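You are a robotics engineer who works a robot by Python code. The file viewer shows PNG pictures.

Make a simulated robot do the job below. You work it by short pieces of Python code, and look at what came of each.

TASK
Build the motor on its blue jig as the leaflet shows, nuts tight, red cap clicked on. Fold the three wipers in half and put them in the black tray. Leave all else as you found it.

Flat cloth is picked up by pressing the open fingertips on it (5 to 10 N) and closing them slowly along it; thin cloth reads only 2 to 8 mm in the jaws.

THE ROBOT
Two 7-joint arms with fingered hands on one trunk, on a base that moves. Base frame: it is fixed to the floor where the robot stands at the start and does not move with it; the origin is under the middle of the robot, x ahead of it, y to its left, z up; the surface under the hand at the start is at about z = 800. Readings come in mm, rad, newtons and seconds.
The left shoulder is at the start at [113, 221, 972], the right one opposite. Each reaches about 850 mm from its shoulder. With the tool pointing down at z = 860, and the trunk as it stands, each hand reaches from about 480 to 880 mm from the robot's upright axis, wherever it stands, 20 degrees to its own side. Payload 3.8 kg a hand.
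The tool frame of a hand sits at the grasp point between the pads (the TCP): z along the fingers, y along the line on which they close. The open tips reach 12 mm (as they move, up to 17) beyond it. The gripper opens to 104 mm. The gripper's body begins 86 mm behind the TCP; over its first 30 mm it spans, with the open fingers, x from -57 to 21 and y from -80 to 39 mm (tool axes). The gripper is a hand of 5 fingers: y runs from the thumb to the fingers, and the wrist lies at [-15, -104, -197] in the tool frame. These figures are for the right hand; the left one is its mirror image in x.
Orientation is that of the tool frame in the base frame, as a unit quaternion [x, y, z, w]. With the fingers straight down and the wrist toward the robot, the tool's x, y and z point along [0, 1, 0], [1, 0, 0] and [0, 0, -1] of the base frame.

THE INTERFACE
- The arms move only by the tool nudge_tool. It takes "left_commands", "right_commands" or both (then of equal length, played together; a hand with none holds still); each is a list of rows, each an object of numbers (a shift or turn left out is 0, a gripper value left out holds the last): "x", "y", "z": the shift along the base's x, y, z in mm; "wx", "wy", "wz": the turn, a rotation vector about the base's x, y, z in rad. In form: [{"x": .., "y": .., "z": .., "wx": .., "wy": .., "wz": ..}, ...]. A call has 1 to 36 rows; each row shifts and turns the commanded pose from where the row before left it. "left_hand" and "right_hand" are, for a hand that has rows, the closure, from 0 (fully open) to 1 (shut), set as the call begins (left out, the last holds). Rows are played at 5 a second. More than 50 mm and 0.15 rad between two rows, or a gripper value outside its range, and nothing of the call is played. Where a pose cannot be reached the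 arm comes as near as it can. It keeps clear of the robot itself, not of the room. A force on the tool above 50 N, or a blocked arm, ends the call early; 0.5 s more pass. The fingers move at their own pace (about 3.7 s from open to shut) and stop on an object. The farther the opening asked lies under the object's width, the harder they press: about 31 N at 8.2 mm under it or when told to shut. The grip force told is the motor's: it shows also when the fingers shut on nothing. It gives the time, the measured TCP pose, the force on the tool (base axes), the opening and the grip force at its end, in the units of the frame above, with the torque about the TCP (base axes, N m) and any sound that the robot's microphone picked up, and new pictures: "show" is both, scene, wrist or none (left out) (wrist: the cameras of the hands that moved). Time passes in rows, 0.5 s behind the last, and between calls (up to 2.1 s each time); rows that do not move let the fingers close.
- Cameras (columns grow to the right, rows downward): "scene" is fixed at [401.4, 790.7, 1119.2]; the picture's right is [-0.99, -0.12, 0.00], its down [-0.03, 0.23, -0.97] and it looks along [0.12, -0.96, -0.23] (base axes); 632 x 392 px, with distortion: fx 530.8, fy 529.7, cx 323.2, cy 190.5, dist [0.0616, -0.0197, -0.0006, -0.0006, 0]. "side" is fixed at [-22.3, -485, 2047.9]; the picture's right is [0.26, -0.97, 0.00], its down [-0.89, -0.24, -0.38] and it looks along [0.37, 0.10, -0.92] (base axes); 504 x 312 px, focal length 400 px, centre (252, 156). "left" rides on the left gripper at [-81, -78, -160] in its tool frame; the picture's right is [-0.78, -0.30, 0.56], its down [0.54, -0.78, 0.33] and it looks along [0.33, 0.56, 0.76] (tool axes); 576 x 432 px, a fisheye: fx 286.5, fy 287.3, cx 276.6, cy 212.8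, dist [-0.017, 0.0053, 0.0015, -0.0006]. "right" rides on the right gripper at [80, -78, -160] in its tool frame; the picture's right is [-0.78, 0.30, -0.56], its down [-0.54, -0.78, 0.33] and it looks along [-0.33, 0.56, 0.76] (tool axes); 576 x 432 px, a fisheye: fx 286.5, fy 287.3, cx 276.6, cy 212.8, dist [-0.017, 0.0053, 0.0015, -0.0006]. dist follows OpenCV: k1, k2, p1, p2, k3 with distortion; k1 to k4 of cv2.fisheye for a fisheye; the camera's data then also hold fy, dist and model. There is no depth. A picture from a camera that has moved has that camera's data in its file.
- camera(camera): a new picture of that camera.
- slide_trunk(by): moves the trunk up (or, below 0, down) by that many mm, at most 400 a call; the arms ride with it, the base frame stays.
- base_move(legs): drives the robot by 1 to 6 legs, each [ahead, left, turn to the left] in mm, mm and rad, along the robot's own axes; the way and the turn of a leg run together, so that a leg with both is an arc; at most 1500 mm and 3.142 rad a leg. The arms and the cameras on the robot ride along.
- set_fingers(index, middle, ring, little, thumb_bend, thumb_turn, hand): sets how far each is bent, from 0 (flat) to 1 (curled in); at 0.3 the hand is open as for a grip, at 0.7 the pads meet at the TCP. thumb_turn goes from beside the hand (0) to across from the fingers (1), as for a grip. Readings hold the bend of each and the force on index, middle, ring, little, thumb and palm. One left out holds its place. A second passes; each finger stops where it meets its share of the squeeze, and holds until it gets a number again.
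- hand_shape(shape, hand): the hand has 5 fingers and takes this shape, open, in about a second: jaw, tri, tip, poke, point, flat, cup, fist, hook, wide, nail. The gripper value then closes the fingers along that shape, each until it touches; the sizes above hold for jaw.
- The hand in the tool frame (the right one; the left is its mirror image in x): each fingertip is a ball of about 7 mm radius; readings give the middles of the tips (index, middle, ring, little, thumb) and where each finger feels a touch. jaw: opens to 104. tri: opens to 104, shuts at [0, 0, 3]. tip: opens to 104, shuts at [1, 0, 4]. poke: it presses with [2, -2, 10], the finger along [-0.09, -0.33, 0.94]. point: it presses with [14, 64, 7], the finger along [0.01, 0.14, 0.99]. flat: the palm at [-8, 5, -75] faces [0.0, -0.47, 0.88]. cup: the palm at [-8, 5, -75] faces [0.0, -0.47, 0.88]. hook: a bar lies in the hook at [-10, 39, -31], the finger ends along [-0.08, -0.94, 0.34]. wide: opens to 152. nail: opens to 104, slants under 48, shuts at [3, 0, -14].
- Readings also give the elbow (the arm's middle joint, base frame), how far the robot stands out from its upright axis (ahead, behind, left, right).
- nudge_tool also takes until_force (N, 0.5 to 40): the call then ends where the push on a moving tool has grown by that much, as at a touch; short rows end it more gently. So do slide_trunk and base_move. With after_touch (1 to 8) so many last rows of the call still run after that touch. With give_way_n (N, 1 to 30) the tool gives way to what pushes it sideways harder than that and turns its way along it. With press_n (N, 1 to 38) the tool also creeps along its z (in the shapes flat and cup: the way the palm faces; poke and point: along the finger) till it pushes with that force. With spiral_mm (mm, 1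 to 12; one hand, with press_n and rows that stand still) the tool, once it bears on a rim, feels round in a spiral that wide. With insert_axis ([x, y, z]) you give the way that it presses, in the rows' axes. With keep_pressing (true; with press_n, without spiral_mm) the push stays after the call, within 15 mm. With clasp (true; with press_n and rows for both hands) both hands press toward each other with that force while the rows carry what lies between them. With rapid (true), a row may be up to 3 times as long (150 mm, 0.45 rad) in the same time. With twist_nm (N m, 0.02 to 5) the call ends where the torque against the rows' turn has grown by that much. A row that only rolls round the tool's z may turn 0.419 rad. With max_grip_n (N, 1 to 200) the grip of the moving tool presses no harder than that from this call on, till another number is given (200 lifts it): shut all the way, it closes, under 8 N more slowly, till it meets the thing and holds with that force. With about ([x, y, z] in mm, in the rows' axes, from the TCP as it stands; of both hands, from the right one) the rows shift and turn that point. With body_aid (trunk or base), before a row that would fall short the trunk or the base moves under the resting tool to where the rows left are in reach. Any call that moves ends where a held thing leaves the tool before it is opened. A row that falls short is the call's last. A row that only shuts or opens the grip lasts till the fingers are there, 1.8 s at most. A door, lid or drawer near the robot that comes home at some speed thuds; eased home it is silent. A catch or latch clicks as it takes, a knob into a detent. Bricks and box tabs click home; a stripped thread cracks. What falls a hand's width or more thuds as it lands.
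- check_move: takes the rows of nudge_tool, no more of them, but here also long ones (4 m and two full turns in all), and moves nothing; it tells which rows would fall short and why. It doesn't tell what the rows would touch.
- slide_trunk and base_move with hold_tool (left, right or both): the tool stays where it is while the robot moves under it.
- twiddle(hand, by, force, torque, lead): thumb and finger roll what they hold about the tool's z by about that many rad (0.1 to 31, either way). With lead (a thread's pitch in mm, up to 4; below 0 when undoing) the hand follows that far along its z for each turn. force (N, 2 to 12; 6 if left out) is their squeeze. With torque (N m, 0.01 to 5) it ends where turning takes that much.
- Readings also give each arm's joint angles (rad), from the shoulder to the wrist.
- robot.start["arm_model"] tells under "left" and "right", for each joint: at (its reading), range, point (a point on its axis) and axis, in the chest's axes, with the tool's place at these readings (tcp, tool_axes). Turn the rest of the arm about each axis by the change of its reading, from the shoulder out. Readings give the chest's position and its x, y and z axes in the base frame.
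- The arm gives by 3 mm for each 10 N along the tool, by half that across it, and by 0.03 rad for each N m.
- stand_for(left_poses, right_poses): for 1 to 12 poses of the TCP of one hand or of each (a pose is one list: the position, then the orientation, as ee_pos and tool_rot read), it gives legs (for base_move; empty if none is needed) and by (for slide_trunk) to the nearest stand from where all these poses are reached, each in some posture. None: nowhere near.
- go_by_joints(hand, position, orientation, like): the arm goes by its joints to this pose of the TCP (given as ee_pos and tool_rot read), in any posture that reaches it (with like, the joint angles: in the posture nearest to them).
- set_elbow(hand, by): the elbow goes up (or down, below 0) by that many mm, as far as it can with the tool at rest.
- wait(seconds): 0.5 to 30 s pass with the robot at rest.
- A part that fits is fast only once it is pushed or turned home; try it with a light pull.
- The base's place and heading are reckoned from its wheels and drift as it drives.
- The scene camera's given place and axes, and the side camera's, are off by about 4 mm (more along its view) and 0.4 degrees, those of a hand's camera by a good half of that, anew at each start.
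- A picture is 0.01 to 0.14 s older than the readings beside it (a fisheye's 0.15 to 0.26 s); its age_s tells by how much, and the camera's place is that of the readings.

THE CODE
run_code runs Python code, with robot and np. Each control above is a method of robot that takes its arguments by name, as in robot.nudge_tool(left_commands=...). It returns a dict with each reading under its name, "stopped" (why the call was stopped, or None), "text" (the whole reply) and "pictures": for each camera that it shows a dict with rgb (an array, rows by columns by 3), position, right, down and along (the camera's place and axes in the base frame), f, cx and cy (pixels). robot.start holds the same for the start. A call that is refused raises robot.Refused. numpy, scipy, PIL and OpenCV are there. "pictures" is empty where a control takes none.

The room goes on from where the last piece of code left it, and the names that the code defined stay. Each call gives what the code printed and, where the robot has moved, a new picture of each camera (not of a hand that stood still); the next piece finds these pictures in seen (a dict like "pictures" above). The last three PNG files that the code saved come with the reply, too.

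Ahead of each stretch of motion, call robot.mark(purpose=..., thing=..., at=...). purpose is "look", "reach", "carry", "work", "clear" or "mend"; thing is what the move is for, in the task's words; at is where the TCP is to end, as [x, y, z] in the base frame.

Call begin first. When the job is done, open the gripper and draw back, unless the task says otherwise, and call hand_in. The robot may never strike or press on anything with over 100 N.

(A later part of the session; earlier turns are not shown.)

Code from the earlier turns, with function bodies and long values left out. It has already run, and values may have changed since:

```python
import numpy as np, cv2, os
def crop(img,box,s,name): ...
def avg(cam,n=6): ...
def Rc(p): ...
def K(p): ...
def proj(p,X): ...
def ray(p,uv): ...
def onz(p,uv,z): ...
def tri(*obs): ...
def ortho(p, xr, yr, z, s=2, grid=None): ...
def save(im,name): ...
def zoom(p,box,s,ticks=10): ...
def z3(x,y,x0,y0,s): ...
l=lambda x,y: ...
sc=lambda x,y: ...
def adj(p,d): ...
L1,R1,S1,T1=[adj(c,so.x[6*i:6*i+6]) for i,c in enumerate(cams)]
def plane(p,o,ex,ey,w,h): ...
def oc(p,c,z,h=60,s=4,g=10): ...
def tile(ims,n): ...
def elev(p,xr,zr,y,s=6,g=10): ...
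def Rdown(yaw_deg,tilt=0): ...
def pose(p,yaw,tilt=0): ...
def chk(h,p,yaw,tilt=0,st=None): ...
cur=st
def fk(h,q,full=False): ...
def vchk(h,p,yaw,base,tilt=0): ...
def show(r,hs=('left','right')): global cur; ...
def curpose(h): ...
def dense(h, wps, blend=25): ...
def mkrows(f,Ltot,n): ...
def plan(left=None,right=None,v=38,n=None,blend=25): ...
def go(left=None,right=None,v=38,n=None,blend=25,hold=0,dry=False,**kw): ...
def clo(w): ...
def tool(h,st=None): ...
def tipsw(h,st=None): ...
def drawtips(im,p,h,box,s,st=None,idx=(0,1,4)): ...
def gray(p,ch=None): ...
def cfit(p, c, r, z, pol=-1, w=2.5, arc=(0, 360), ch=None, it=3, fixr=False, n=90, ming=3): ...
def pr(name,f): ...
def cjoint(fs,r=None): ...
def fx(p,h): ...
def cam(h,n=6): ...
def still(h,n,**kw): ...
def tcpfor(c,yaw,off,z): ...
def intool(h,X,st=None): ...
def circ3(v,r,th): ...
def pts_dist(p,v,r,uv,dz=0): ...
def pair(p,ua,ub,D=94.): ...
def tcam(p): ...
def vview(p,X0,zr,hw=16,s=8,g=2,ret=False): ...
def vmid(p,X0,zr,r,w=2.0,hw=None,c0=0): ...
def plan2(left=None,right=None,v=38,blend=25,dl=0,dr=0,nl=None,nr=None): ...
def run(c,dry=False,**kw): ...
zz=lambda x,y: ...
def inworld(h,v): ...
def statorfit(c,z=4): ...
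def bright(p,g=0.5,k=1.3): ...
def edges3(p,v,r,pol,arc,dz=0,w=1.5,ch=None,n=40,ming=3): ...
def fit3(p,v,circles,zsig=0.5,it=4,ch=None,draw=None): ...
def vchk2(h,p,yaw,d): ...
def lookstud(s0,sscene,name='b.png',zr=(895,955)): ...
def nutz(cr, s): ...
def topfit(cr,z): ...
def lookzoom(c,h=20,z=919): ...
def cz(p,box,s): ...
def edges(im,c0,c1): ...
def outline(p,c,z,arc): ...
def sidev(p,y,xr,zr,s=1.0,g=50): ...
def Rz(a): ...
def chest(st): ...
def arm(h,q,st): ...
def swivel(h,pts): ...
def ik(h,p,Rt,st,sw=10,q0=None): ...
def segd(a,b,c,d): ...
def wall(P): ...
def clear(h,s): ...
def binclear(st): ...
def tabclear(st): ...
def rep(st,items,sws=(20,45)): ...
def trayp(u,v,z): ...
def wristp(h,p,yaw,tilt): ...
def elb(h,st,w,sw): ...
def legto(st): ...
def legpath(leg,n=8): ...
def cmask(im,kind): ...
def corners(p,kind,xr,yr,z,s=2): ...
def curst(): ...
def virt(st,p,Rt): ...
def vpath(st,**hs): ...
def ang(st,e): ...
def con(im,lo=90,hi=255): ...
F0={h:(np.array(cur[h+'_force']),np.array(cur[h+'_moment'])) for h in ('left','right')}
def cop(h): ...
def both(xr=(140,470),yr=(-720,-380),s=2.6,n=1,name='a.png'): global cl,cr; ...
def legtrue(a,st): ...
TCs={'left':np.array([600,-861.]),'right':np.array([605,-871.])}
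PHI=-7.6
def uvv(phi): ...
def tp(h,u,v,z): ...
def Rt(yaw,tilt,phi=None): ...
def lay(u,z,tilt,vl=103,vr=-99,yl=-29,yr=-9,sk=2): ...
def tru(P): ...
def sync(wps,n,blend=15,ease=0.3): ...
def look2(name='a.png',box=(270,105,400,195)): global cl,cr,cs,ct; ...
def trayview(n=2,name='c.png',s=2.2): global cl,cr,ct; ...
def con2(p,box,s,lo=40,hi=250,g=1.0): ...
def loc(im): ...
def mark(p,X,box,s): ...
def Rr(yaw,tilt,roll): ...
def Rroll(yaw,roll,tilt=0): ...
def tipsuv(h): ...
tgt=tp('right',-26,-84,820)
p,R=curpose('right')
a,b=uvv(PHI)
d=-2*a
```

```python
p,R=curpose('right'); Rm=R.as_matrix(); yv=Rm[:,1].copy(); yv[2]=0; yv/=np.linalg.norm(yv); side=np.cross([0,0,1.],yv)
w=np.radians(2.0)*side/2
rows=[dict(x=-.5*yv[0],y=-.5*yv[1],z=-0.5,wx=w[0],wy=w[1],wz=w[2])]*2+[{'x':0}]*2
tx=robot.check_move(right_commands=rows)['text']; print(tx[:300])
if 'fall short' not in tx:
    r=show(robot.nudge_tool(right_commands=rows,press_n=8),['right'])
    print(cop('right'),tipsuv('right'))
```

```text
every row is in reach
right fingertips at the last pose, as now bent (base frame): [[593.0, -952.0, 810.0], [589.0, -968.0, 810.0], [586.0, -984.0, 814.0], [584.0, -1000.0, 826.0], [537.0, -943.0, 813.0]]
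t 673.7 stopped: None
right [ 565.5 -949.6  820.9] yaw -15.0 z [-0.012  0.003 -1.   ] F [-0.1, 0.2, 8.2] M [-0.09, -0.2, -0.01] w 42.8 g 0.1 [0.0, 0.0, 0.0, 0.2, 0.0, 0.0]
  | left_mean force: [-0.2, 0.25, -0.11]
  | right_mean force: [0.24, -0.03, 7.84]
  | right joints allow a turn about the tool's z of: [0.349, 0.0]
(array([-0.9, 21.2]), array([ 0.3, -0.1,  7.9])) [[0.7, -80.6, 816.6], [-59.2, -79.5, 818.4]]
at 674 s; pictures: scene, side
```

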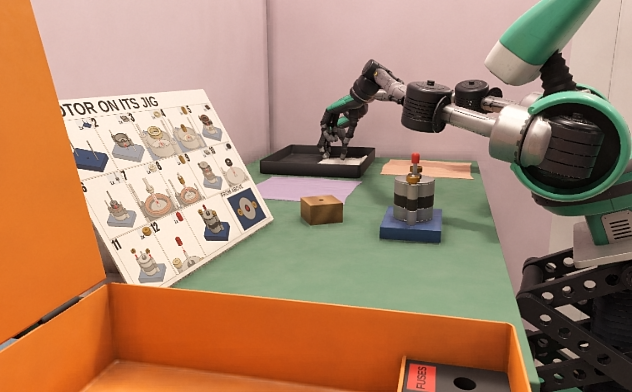

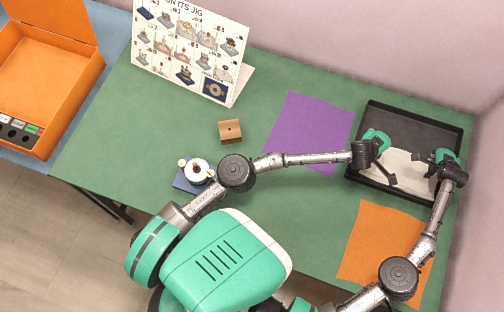

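```python
r=still('right',5,right_hand=clo(20),press_n=8,max_grip_n=7)
print(cop('right'),tipsuv('right'))
trayview(2)
```

```text
t 675.6 stopped: None
right [ 566.  -950.   819.4] yaw -15.1 z [-0.014  0.005 -1.   ] F [0.9, -0.3, 7.2] M [-0.06, -0.15, -0.03] w 19.6 g 4.4 [0.0, 0.1, 0.1, 0.1, 0.0, 0.1]
  | left_mean force: [-0.27, 0.25, -0.08]
  | right_mean force: [0.76, 0.05, 6.85]
  | right joints allow a turn about the tool's z of: [0.349, 0.0]
(array([ 1.4, 16.1]), array([ 1.3, -0.6,  6.9])) [[-15.1, -79.0, 816.3], [-36.8, -81.6, 820.0]]
at 676 s; pictures: scene, right, side, c.png
```

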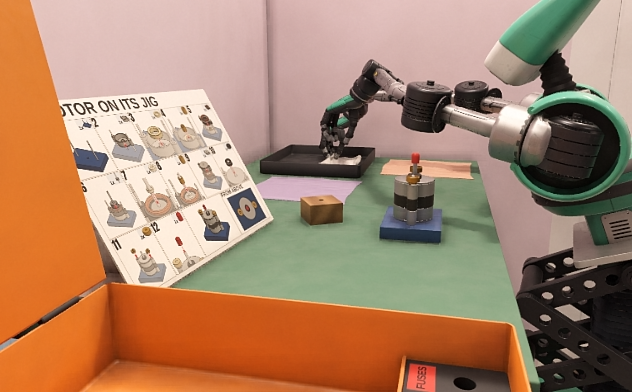

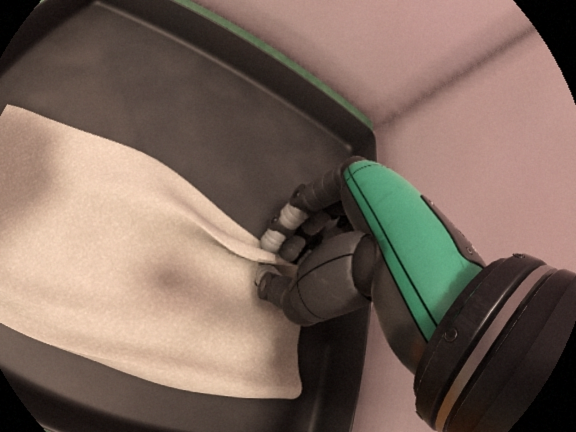

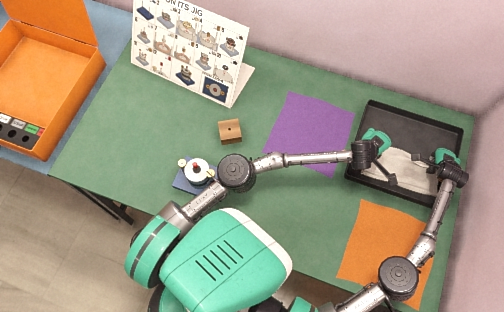

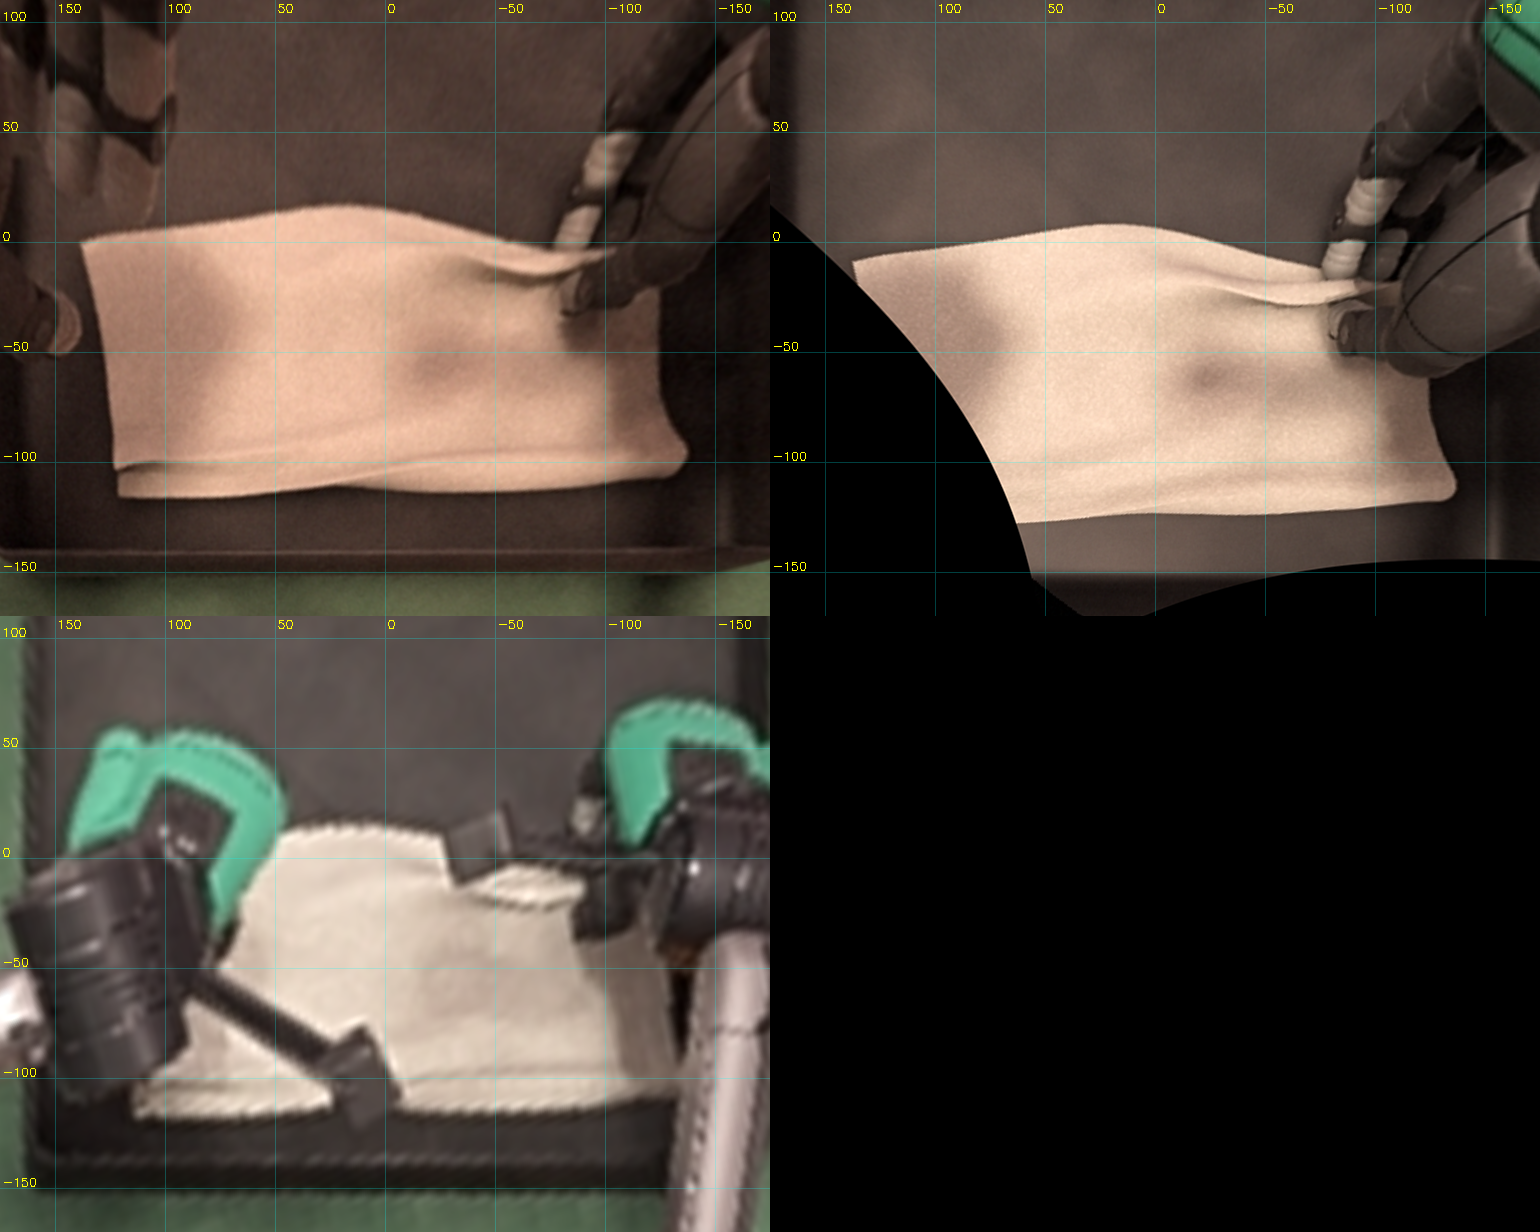

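```python
r=still('right',4,right_hand=1.0,press_n=5,max_grip_n=6)
print(tipsuv('right'))
robot.mark(purpose='mend',thing='white wiper',at=tp('right',-62,-90,868).round(0).tolist())
a,b=uvv(PHI)
dz=[1.5,1,0.7,2,5,9,11,10,7,3]; du=[0,0,0,0,-1,-4,-8,-10,-8,-3]; dv=[0,0,0,0,0,-1,-1.5,-2,-1.5,0]
rows=[dict(x=(u*a+v*b)[0],y=(u*a+v*b)[1],z=z) for z,u,v in zip(dz,du,dv)]
run(dict(right_commands=rows))
print(tipsuv('right'))
trayview(2)
```

```text
t 676.9 stopped: None
right [ 565.9 -950.3  819.9] yaw -15.1 z [-0.015  0.003 -1.   ] F [0.4, 0.3, 4.6] M [-0.04, -0.12, -0.04] w 12.2 g 5.8 [0.2, 0.0, 0.0, 0.0, 0.0, 0.1]
  | left_mean force: [-0.23, 0.22, -0.07]
  | right_mean force: [0.4, 0.16, 5.71]
  | right joints allow a turn about the tool's z of: [0.349, 0.0]
[[-18.1, -79.5, 817.0], [-35.4, -82.8, 819.0]]
t 679.2 stopped: None
right [ 529.5 -952.   864.9] yaw -15.2 z [-0.022  0.006 -1.   ] F [-0.5, 0.2, 0.1] M [-0.02, -0.06, -0.02] w 9.4 g 5.9 [0.1, 0.0, 0.0, 0.0, 0.1, 0.0]
  | right joints allow a turn about the tool's z of: [0.873, -0.349]
[[-54.4, -85.7, 860.9], [-69.4, -89.1, 864.2]]
at 679 s; pictures: scene, right, side, c.png
```

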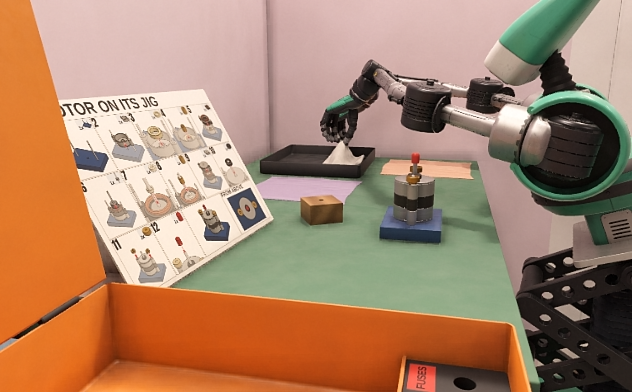

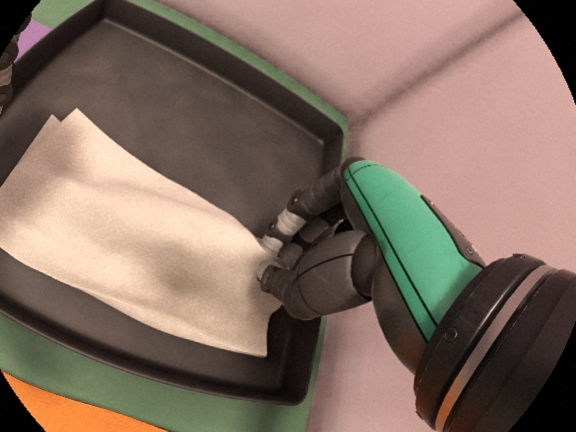

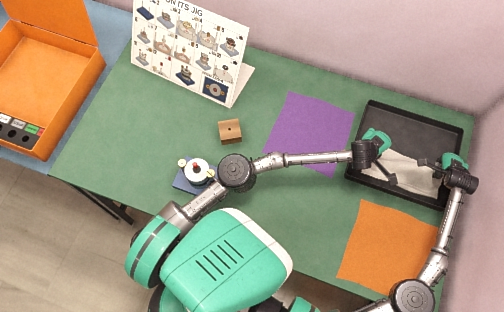

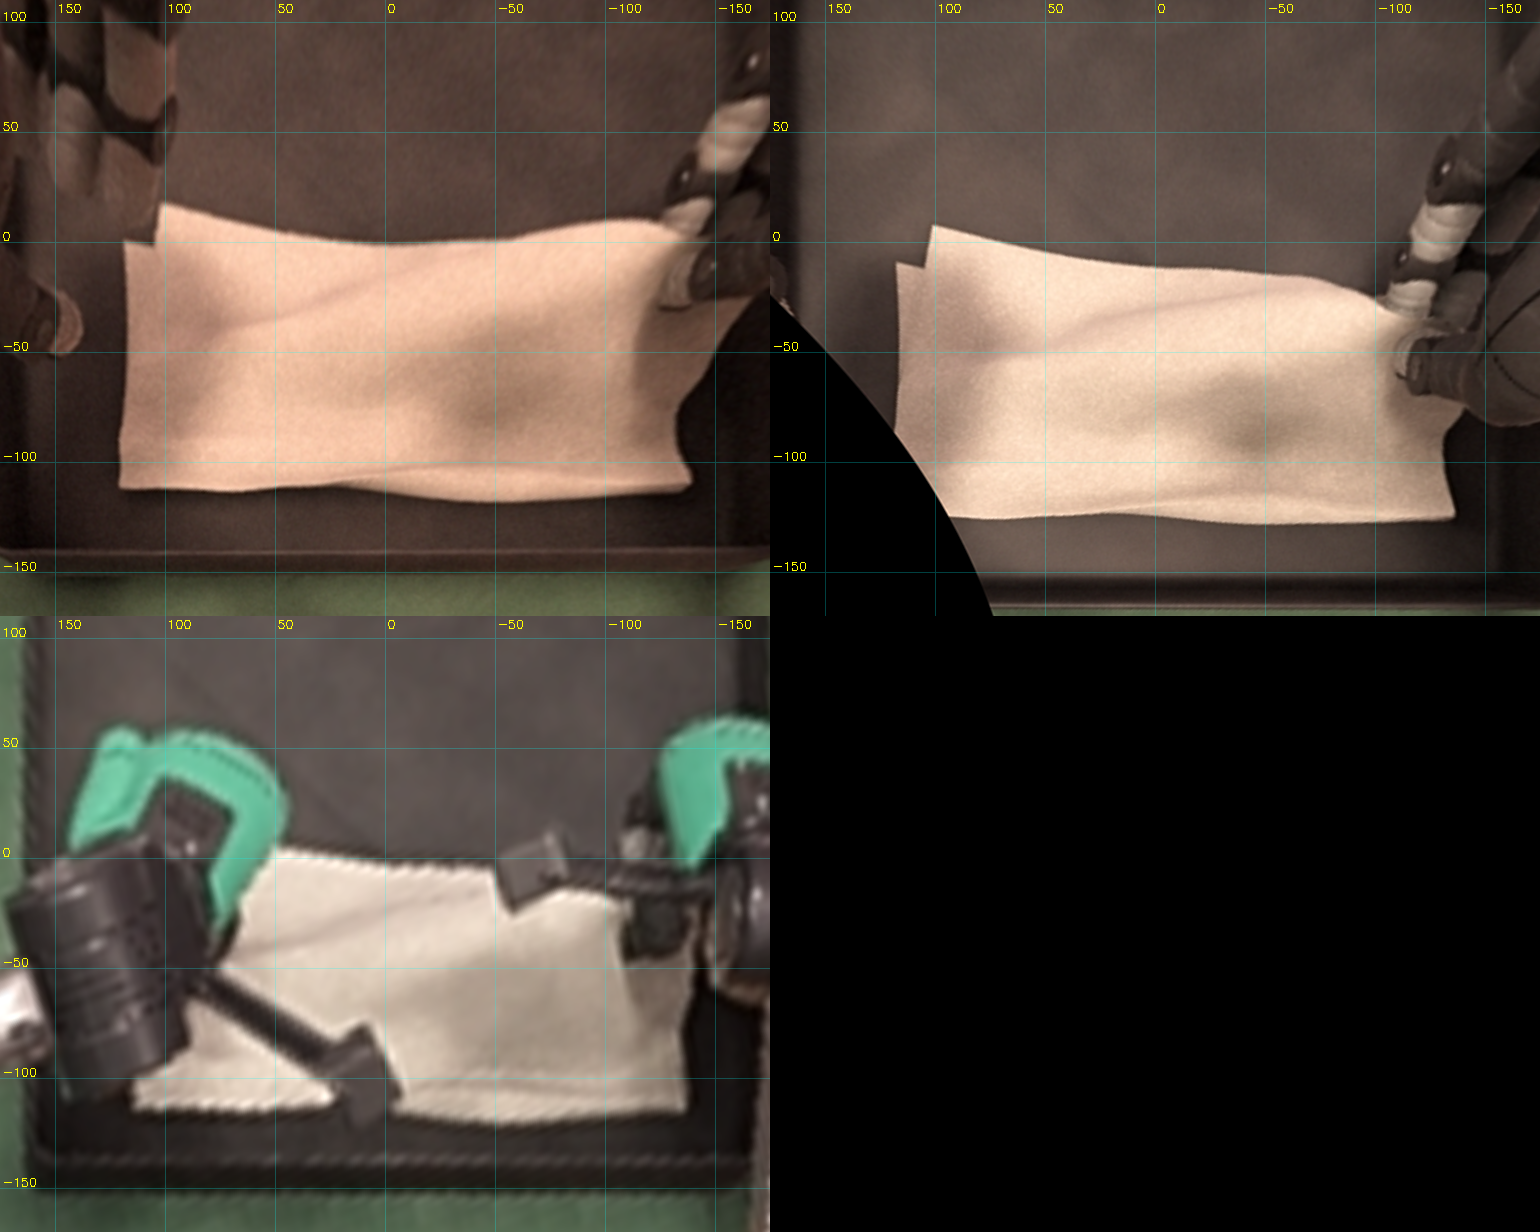

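```python
cl=cam('left',3); cr=cam('right',3); cs=dict(S1,rgb=avg('scene',6)['rgb'])
X=tp('right',-50,-110,830)
ul=proj(cl,tp('left',-50,-110,830)[None])[0]; ur=proj(cr,X[None])[0]
def zb(p,c,w,h,s): 
    x0=int(max(0,c[0]-w/2)); y0=int(max(0,c[1]-h/2)); return cv2.resize(bright(p,.8,1.0)['rgb'][y0:y0+h,x0:x0+w],None,fx=s,fy=s,interpolation=cv2.INTER_CUBIC)
print(ul,ur)
save(np.hstack([zb(cl,ul,180,160,5),zb(cr,ur,180,160,5)]),'a.png')
save(zoom(cs,(300,115,390,180),14),'b.png')
```

```text
[424.26644019  85.10634294] [273.43393911 262.11618318]
at 679 s; pictures: a.png, b.png
```

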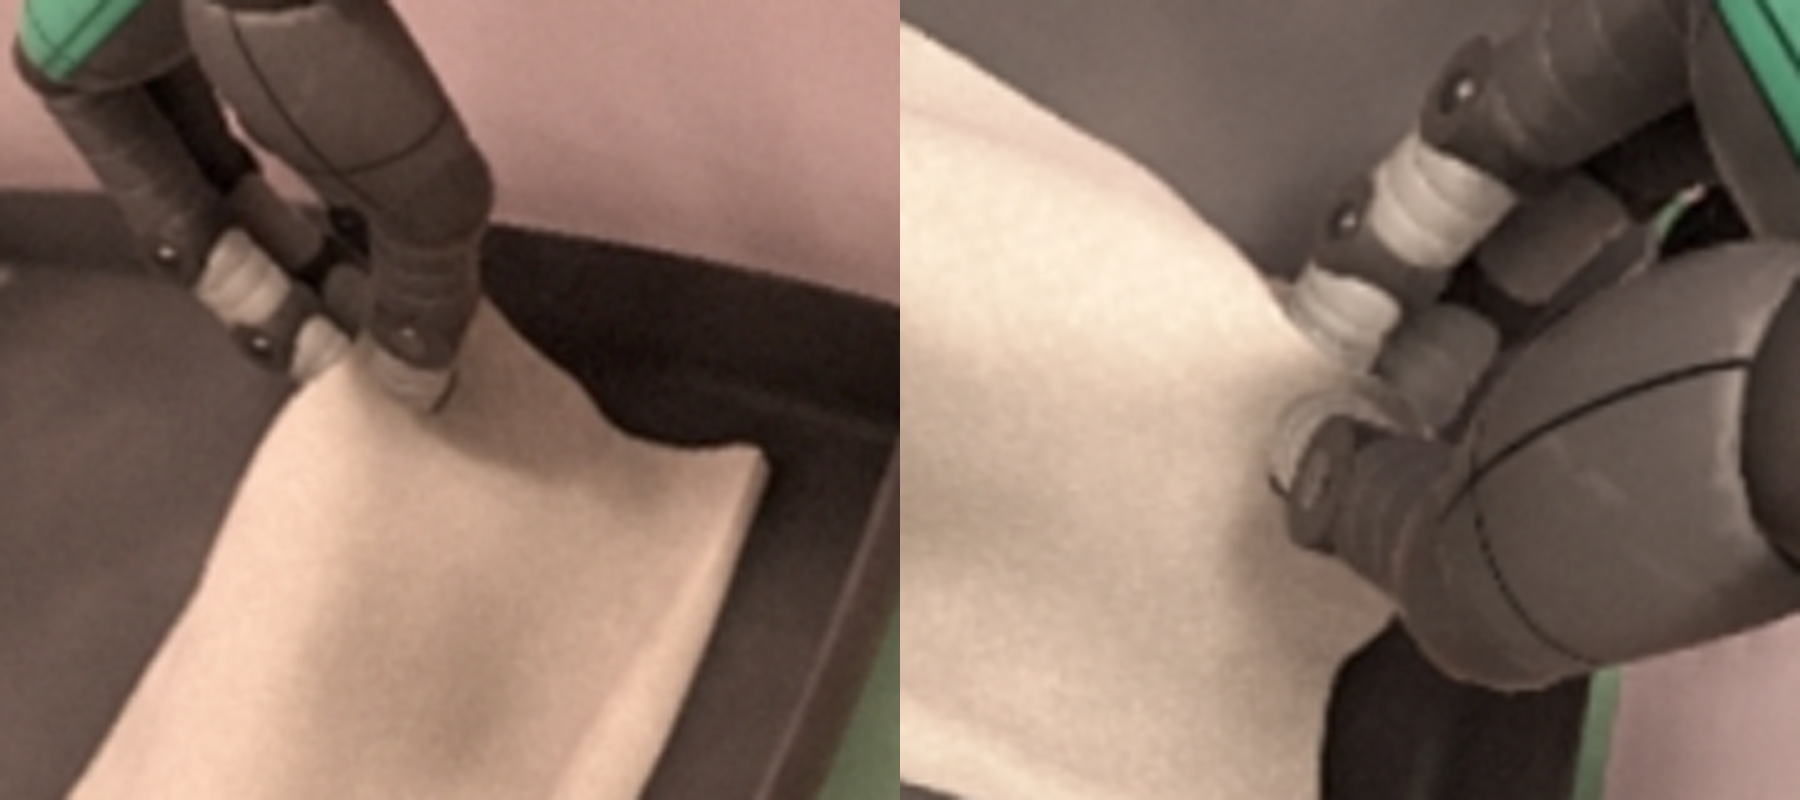

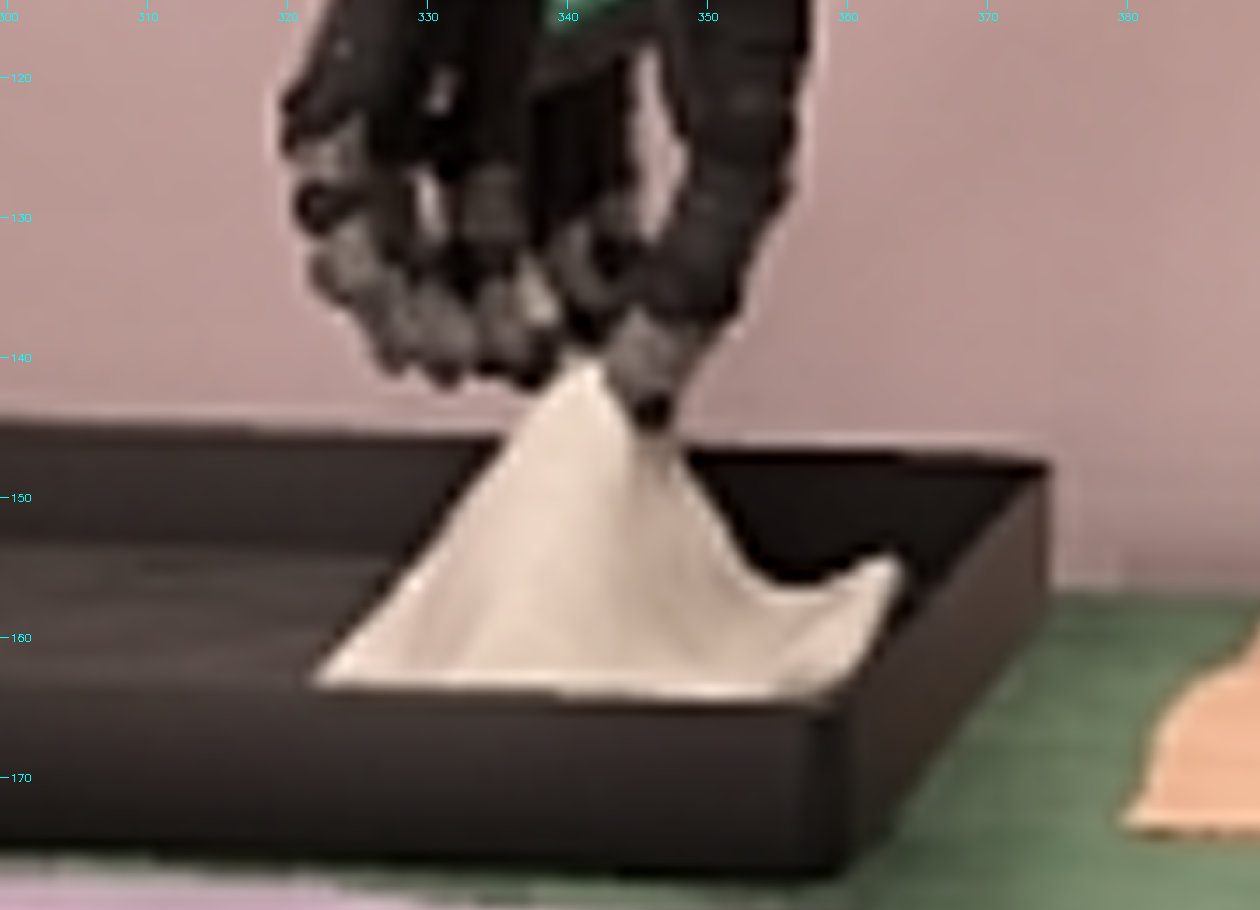

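```python
tgt=tp('right',-78,-98,826)
robot.mark(purpose='mend',thing='white wiper',at=tgt.round(0).tolist())
go(right=[(tp('right',-78,-93,850),Rt(-13,0)),(tgt,Rt(-11,0))],n=7,blend=10)
print(tipsuv('right'))
trayview(2)
```

```text
t 681.4 stopped: None
right [ 514.7 -957.7  828.5] yaw -11.0 z [-0.001  0.002 -1.   ] F [-0.3, 0.5, 0.0] M [-0.06, -0.05, -0.04] w 9.4 g 6.5 [0.1, 0.0, 0.0, 0.0, 0.0, 0.0]
  | right joints allow a turn about the tool's z of: [1.047, -0.524]
[[-68.6, -92.6, 824.7], [-83.4, -97.1, 827.7]]
at 681 s; pictures: scene, right, side, c.png
```

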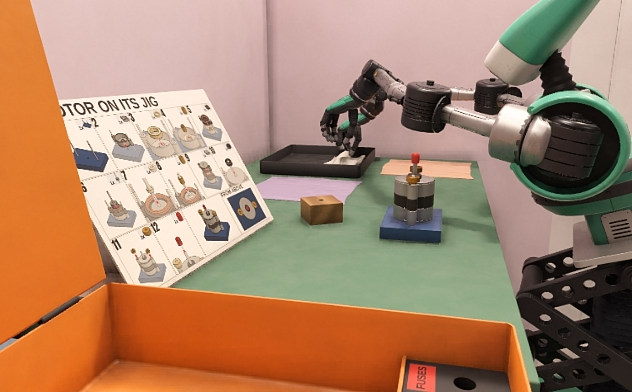

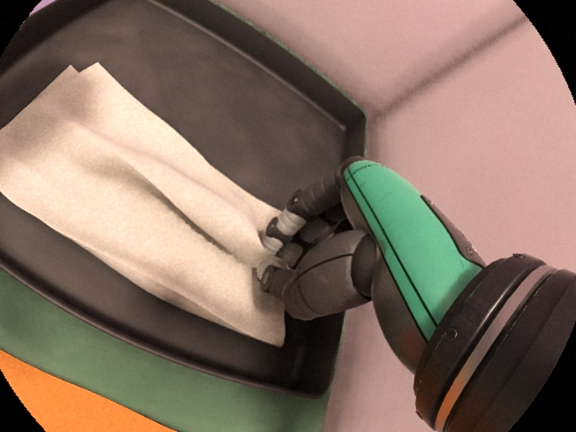

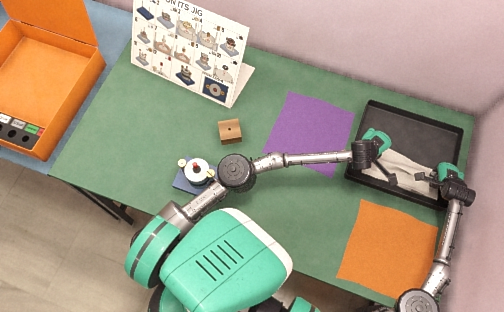

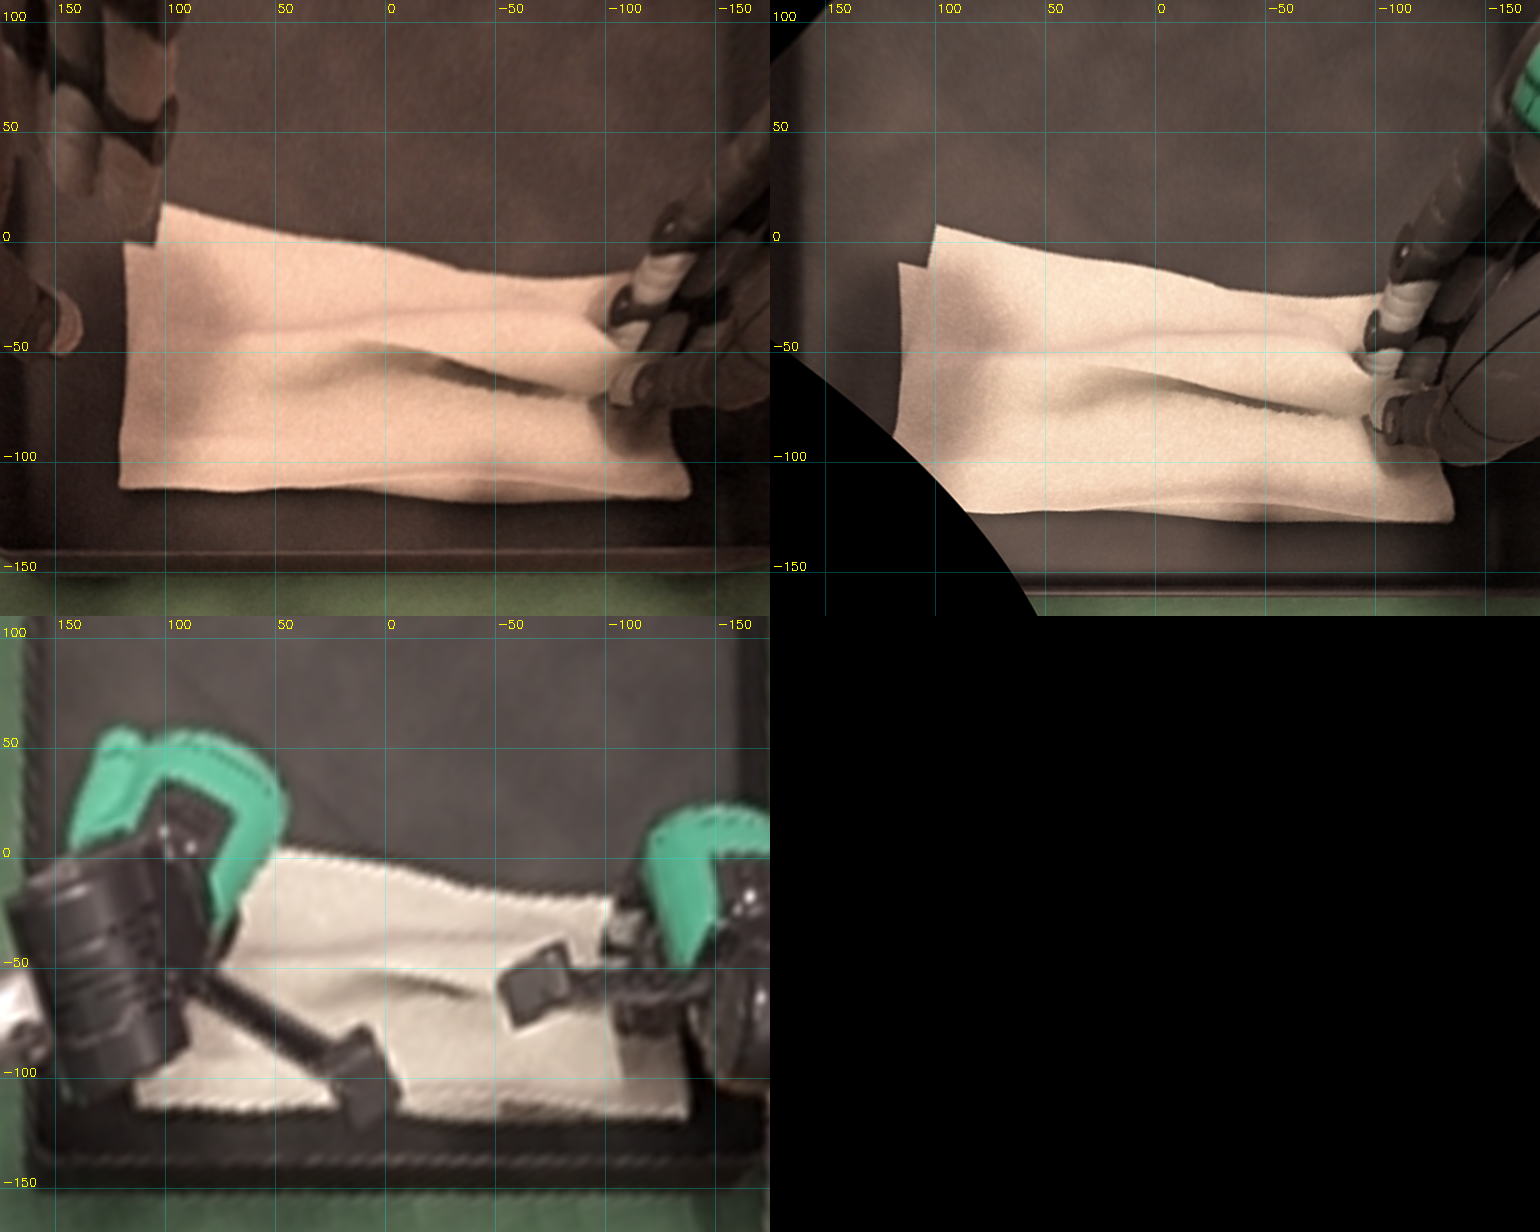

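```python
cl=cam('left',3); cr=cam('right',3); cs=dict(S1,rgb=avg('scene',6)['rgb'])
ul=proj(cl,tp('left',-70,-70,815)[None])[0]; ur=proj(cr,tp('right',-70,-60,815)[None])[0]
def zc(p,c,w,h,s):
    x0=int(max(0,c[0]-w/2)); y0=int(max(0,c[1]-h/2)); im=p['rgb'][y0:y0+h,x0:x0+w].astype(np.float32)
    im=cv2.resize(im,None,fx=s,fy=s,interpolation=cv2.INTER_CUBIC); g=cv2.GaussianBlur(im,(0,0),12); return np.clip(im+1.5*(im-g)-10,0,255).astype(np.uint8)
save(np.hstack([zc(cl,ul,220,200,4),zc(cr,ur,220,200,4)]),'a.png')
save(zoom(cs,(300,125,390,180),14),'b.png')
```

```text
at 681 s; pictures: a.png, b.png
```

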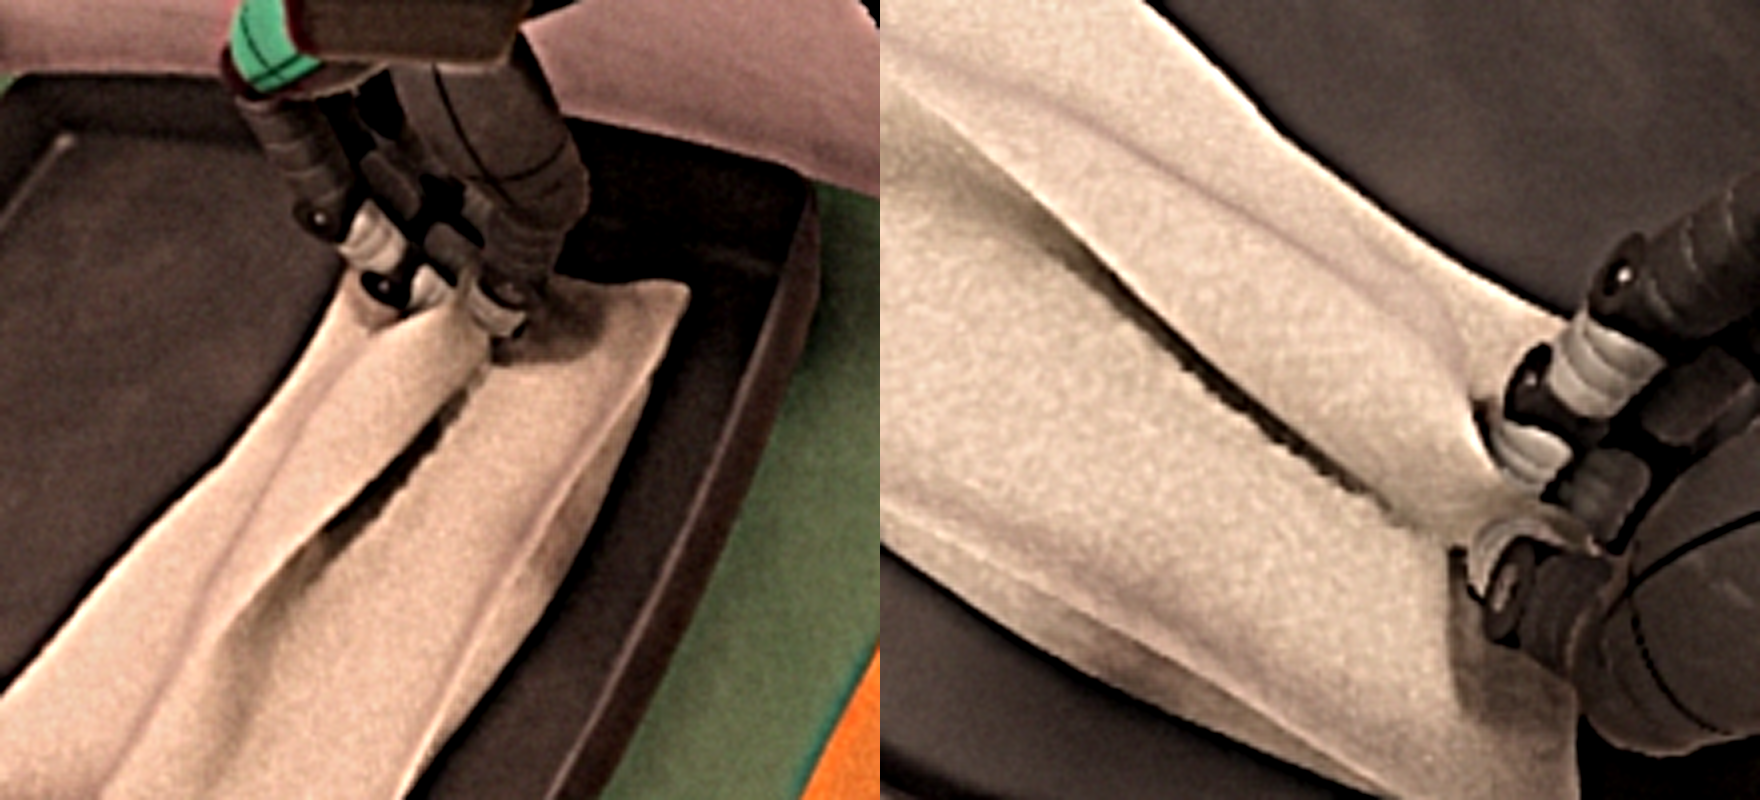

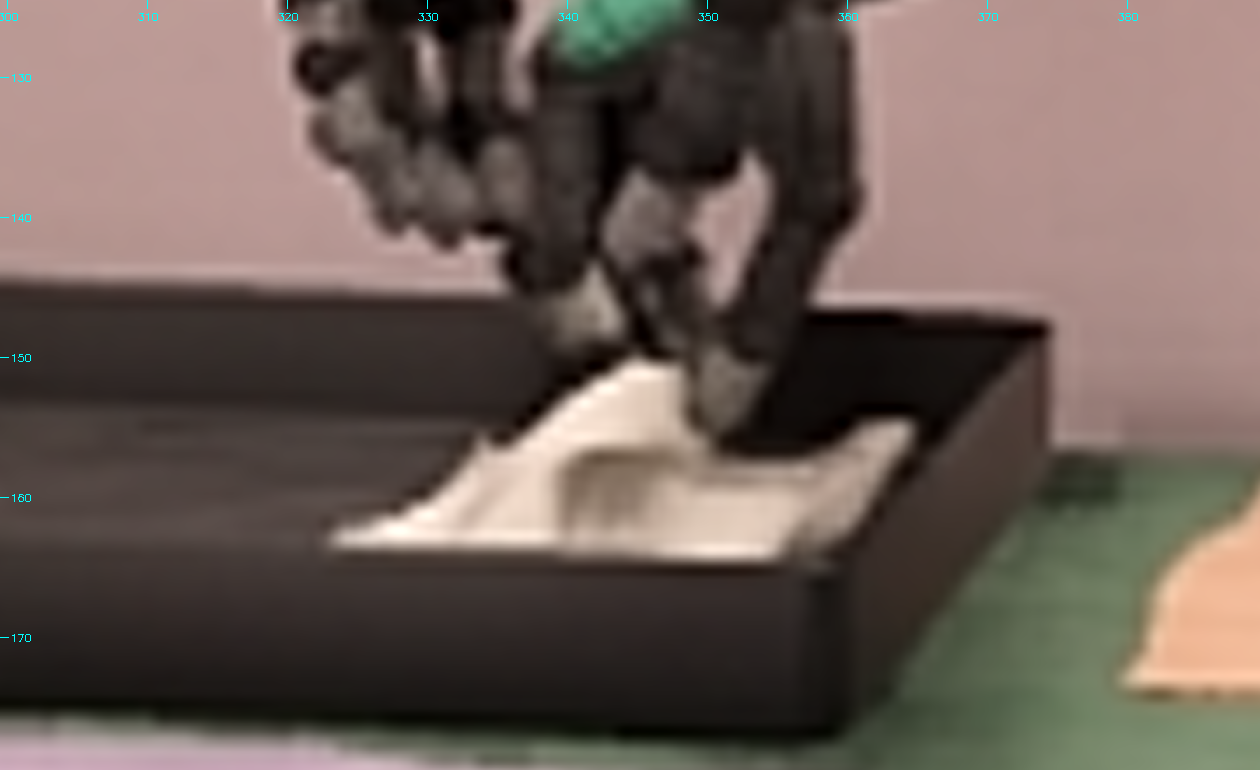

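```python
tgt=tp('right',-55,-104,821.5)
robot.mark(purpose='mend',thing='white wiper',at=tgt.round(0).tolist())
go(right=[(tp('right',-74,-104,821.5),Rt(-11,-1))],n=2)
go(right=[(tgt,Rt(-11,-1))],n=5,right_hand=clo(42))
print(tipsuv('right'),cop('right'))
trayview(2)
```

```text
t 682.3 stopped: None
right [ 517.9 -964.   823.4] yaw -11.0 z [-0.011  0.001 -1.   ] F [-0.8, 0.0, 0.1] M [0.01, -0.11, 0.0] w 9.4 g 5.6 [0.0, 0.0, 0.0, 0.1, 0.0, 0.0]
  | right joints allow a turn about the tool's z of: [1.047, -0.349]
t 683.6 stopped: None
right [ 536.8 -967.2  823.3] yaw -11.0 z [-0.023  0.002 -1.   ] F [-0.6, 0.3, 0.2] M [-0.04, -0.07, -0.03] w 40.1 g 0.1 [0.0, 0.0, 0.1, 0.0, 0.0, 0.0]
  | right joints allow a turn about the tool's z of: [0.873, -0.175]
[[-27.1, -99.2, 818.5], [-83.6, -102.7, 821.4]] (array([ -57.4, -294.4]), array([-0.2,  0. , -0.1]))
at 684 s; pictures: scene, right, side, c.png
```

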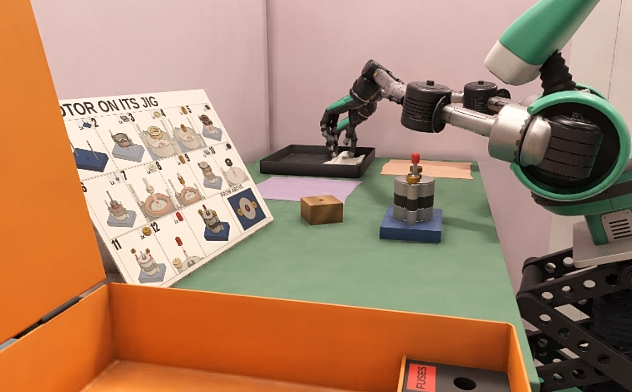

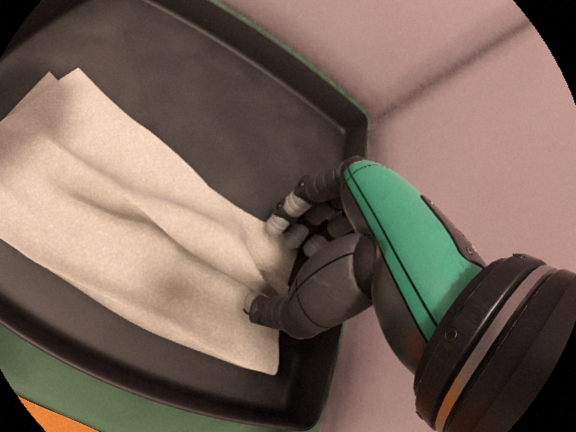

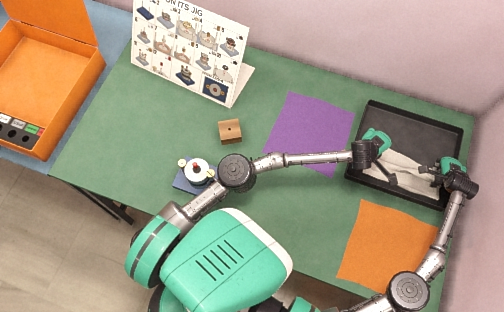

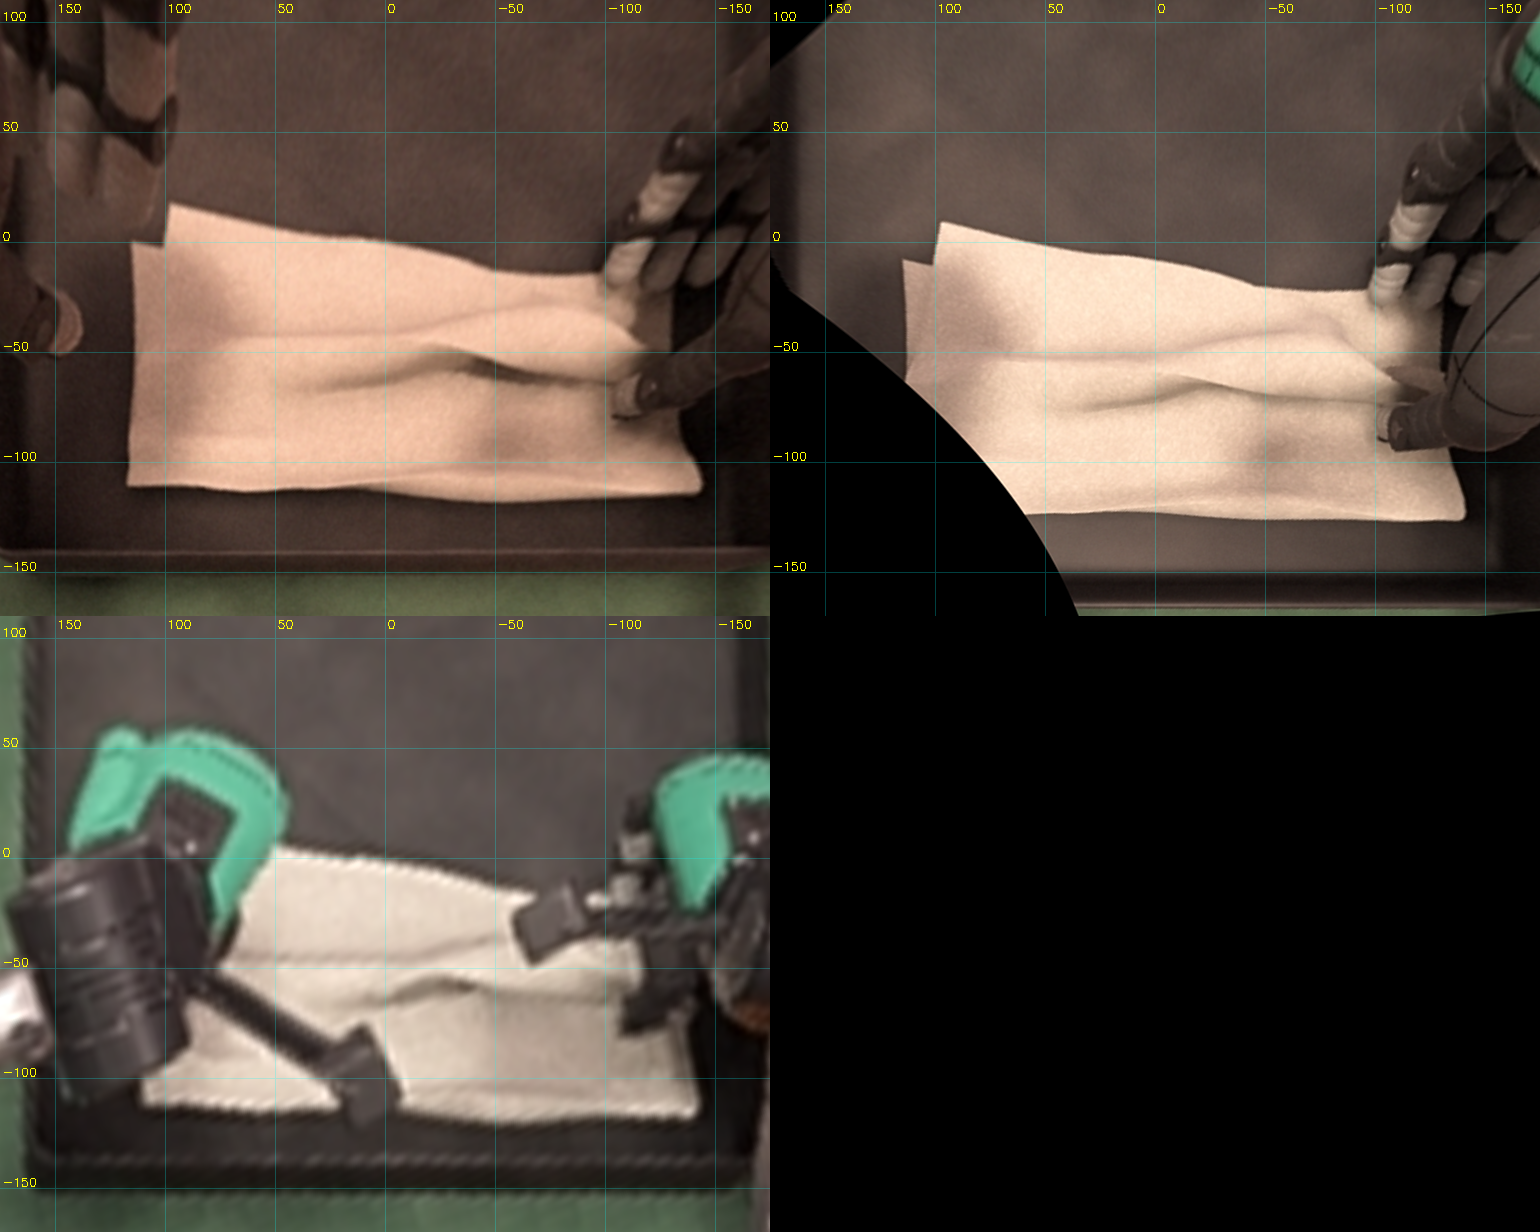

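```python
cl=cam('left',4); cr=cam('right',4); cs=dict(S1,rgb=avg('scene',6)['rgb'])
ul=proj(cl,tp('left',-60,-90,815)[None])[0]; ur=proj(cr,tp('right',-60,-85,815)[None])[0]
save(np.hstack([zc(cl,ul,130,130,7),zc(cr,ur,130,130,7)]),'a.png')
save(zoom(cs,(300,125,390,180),14),'b.png')
```

```text
at 684 s; pictures: a.png, b.png
```

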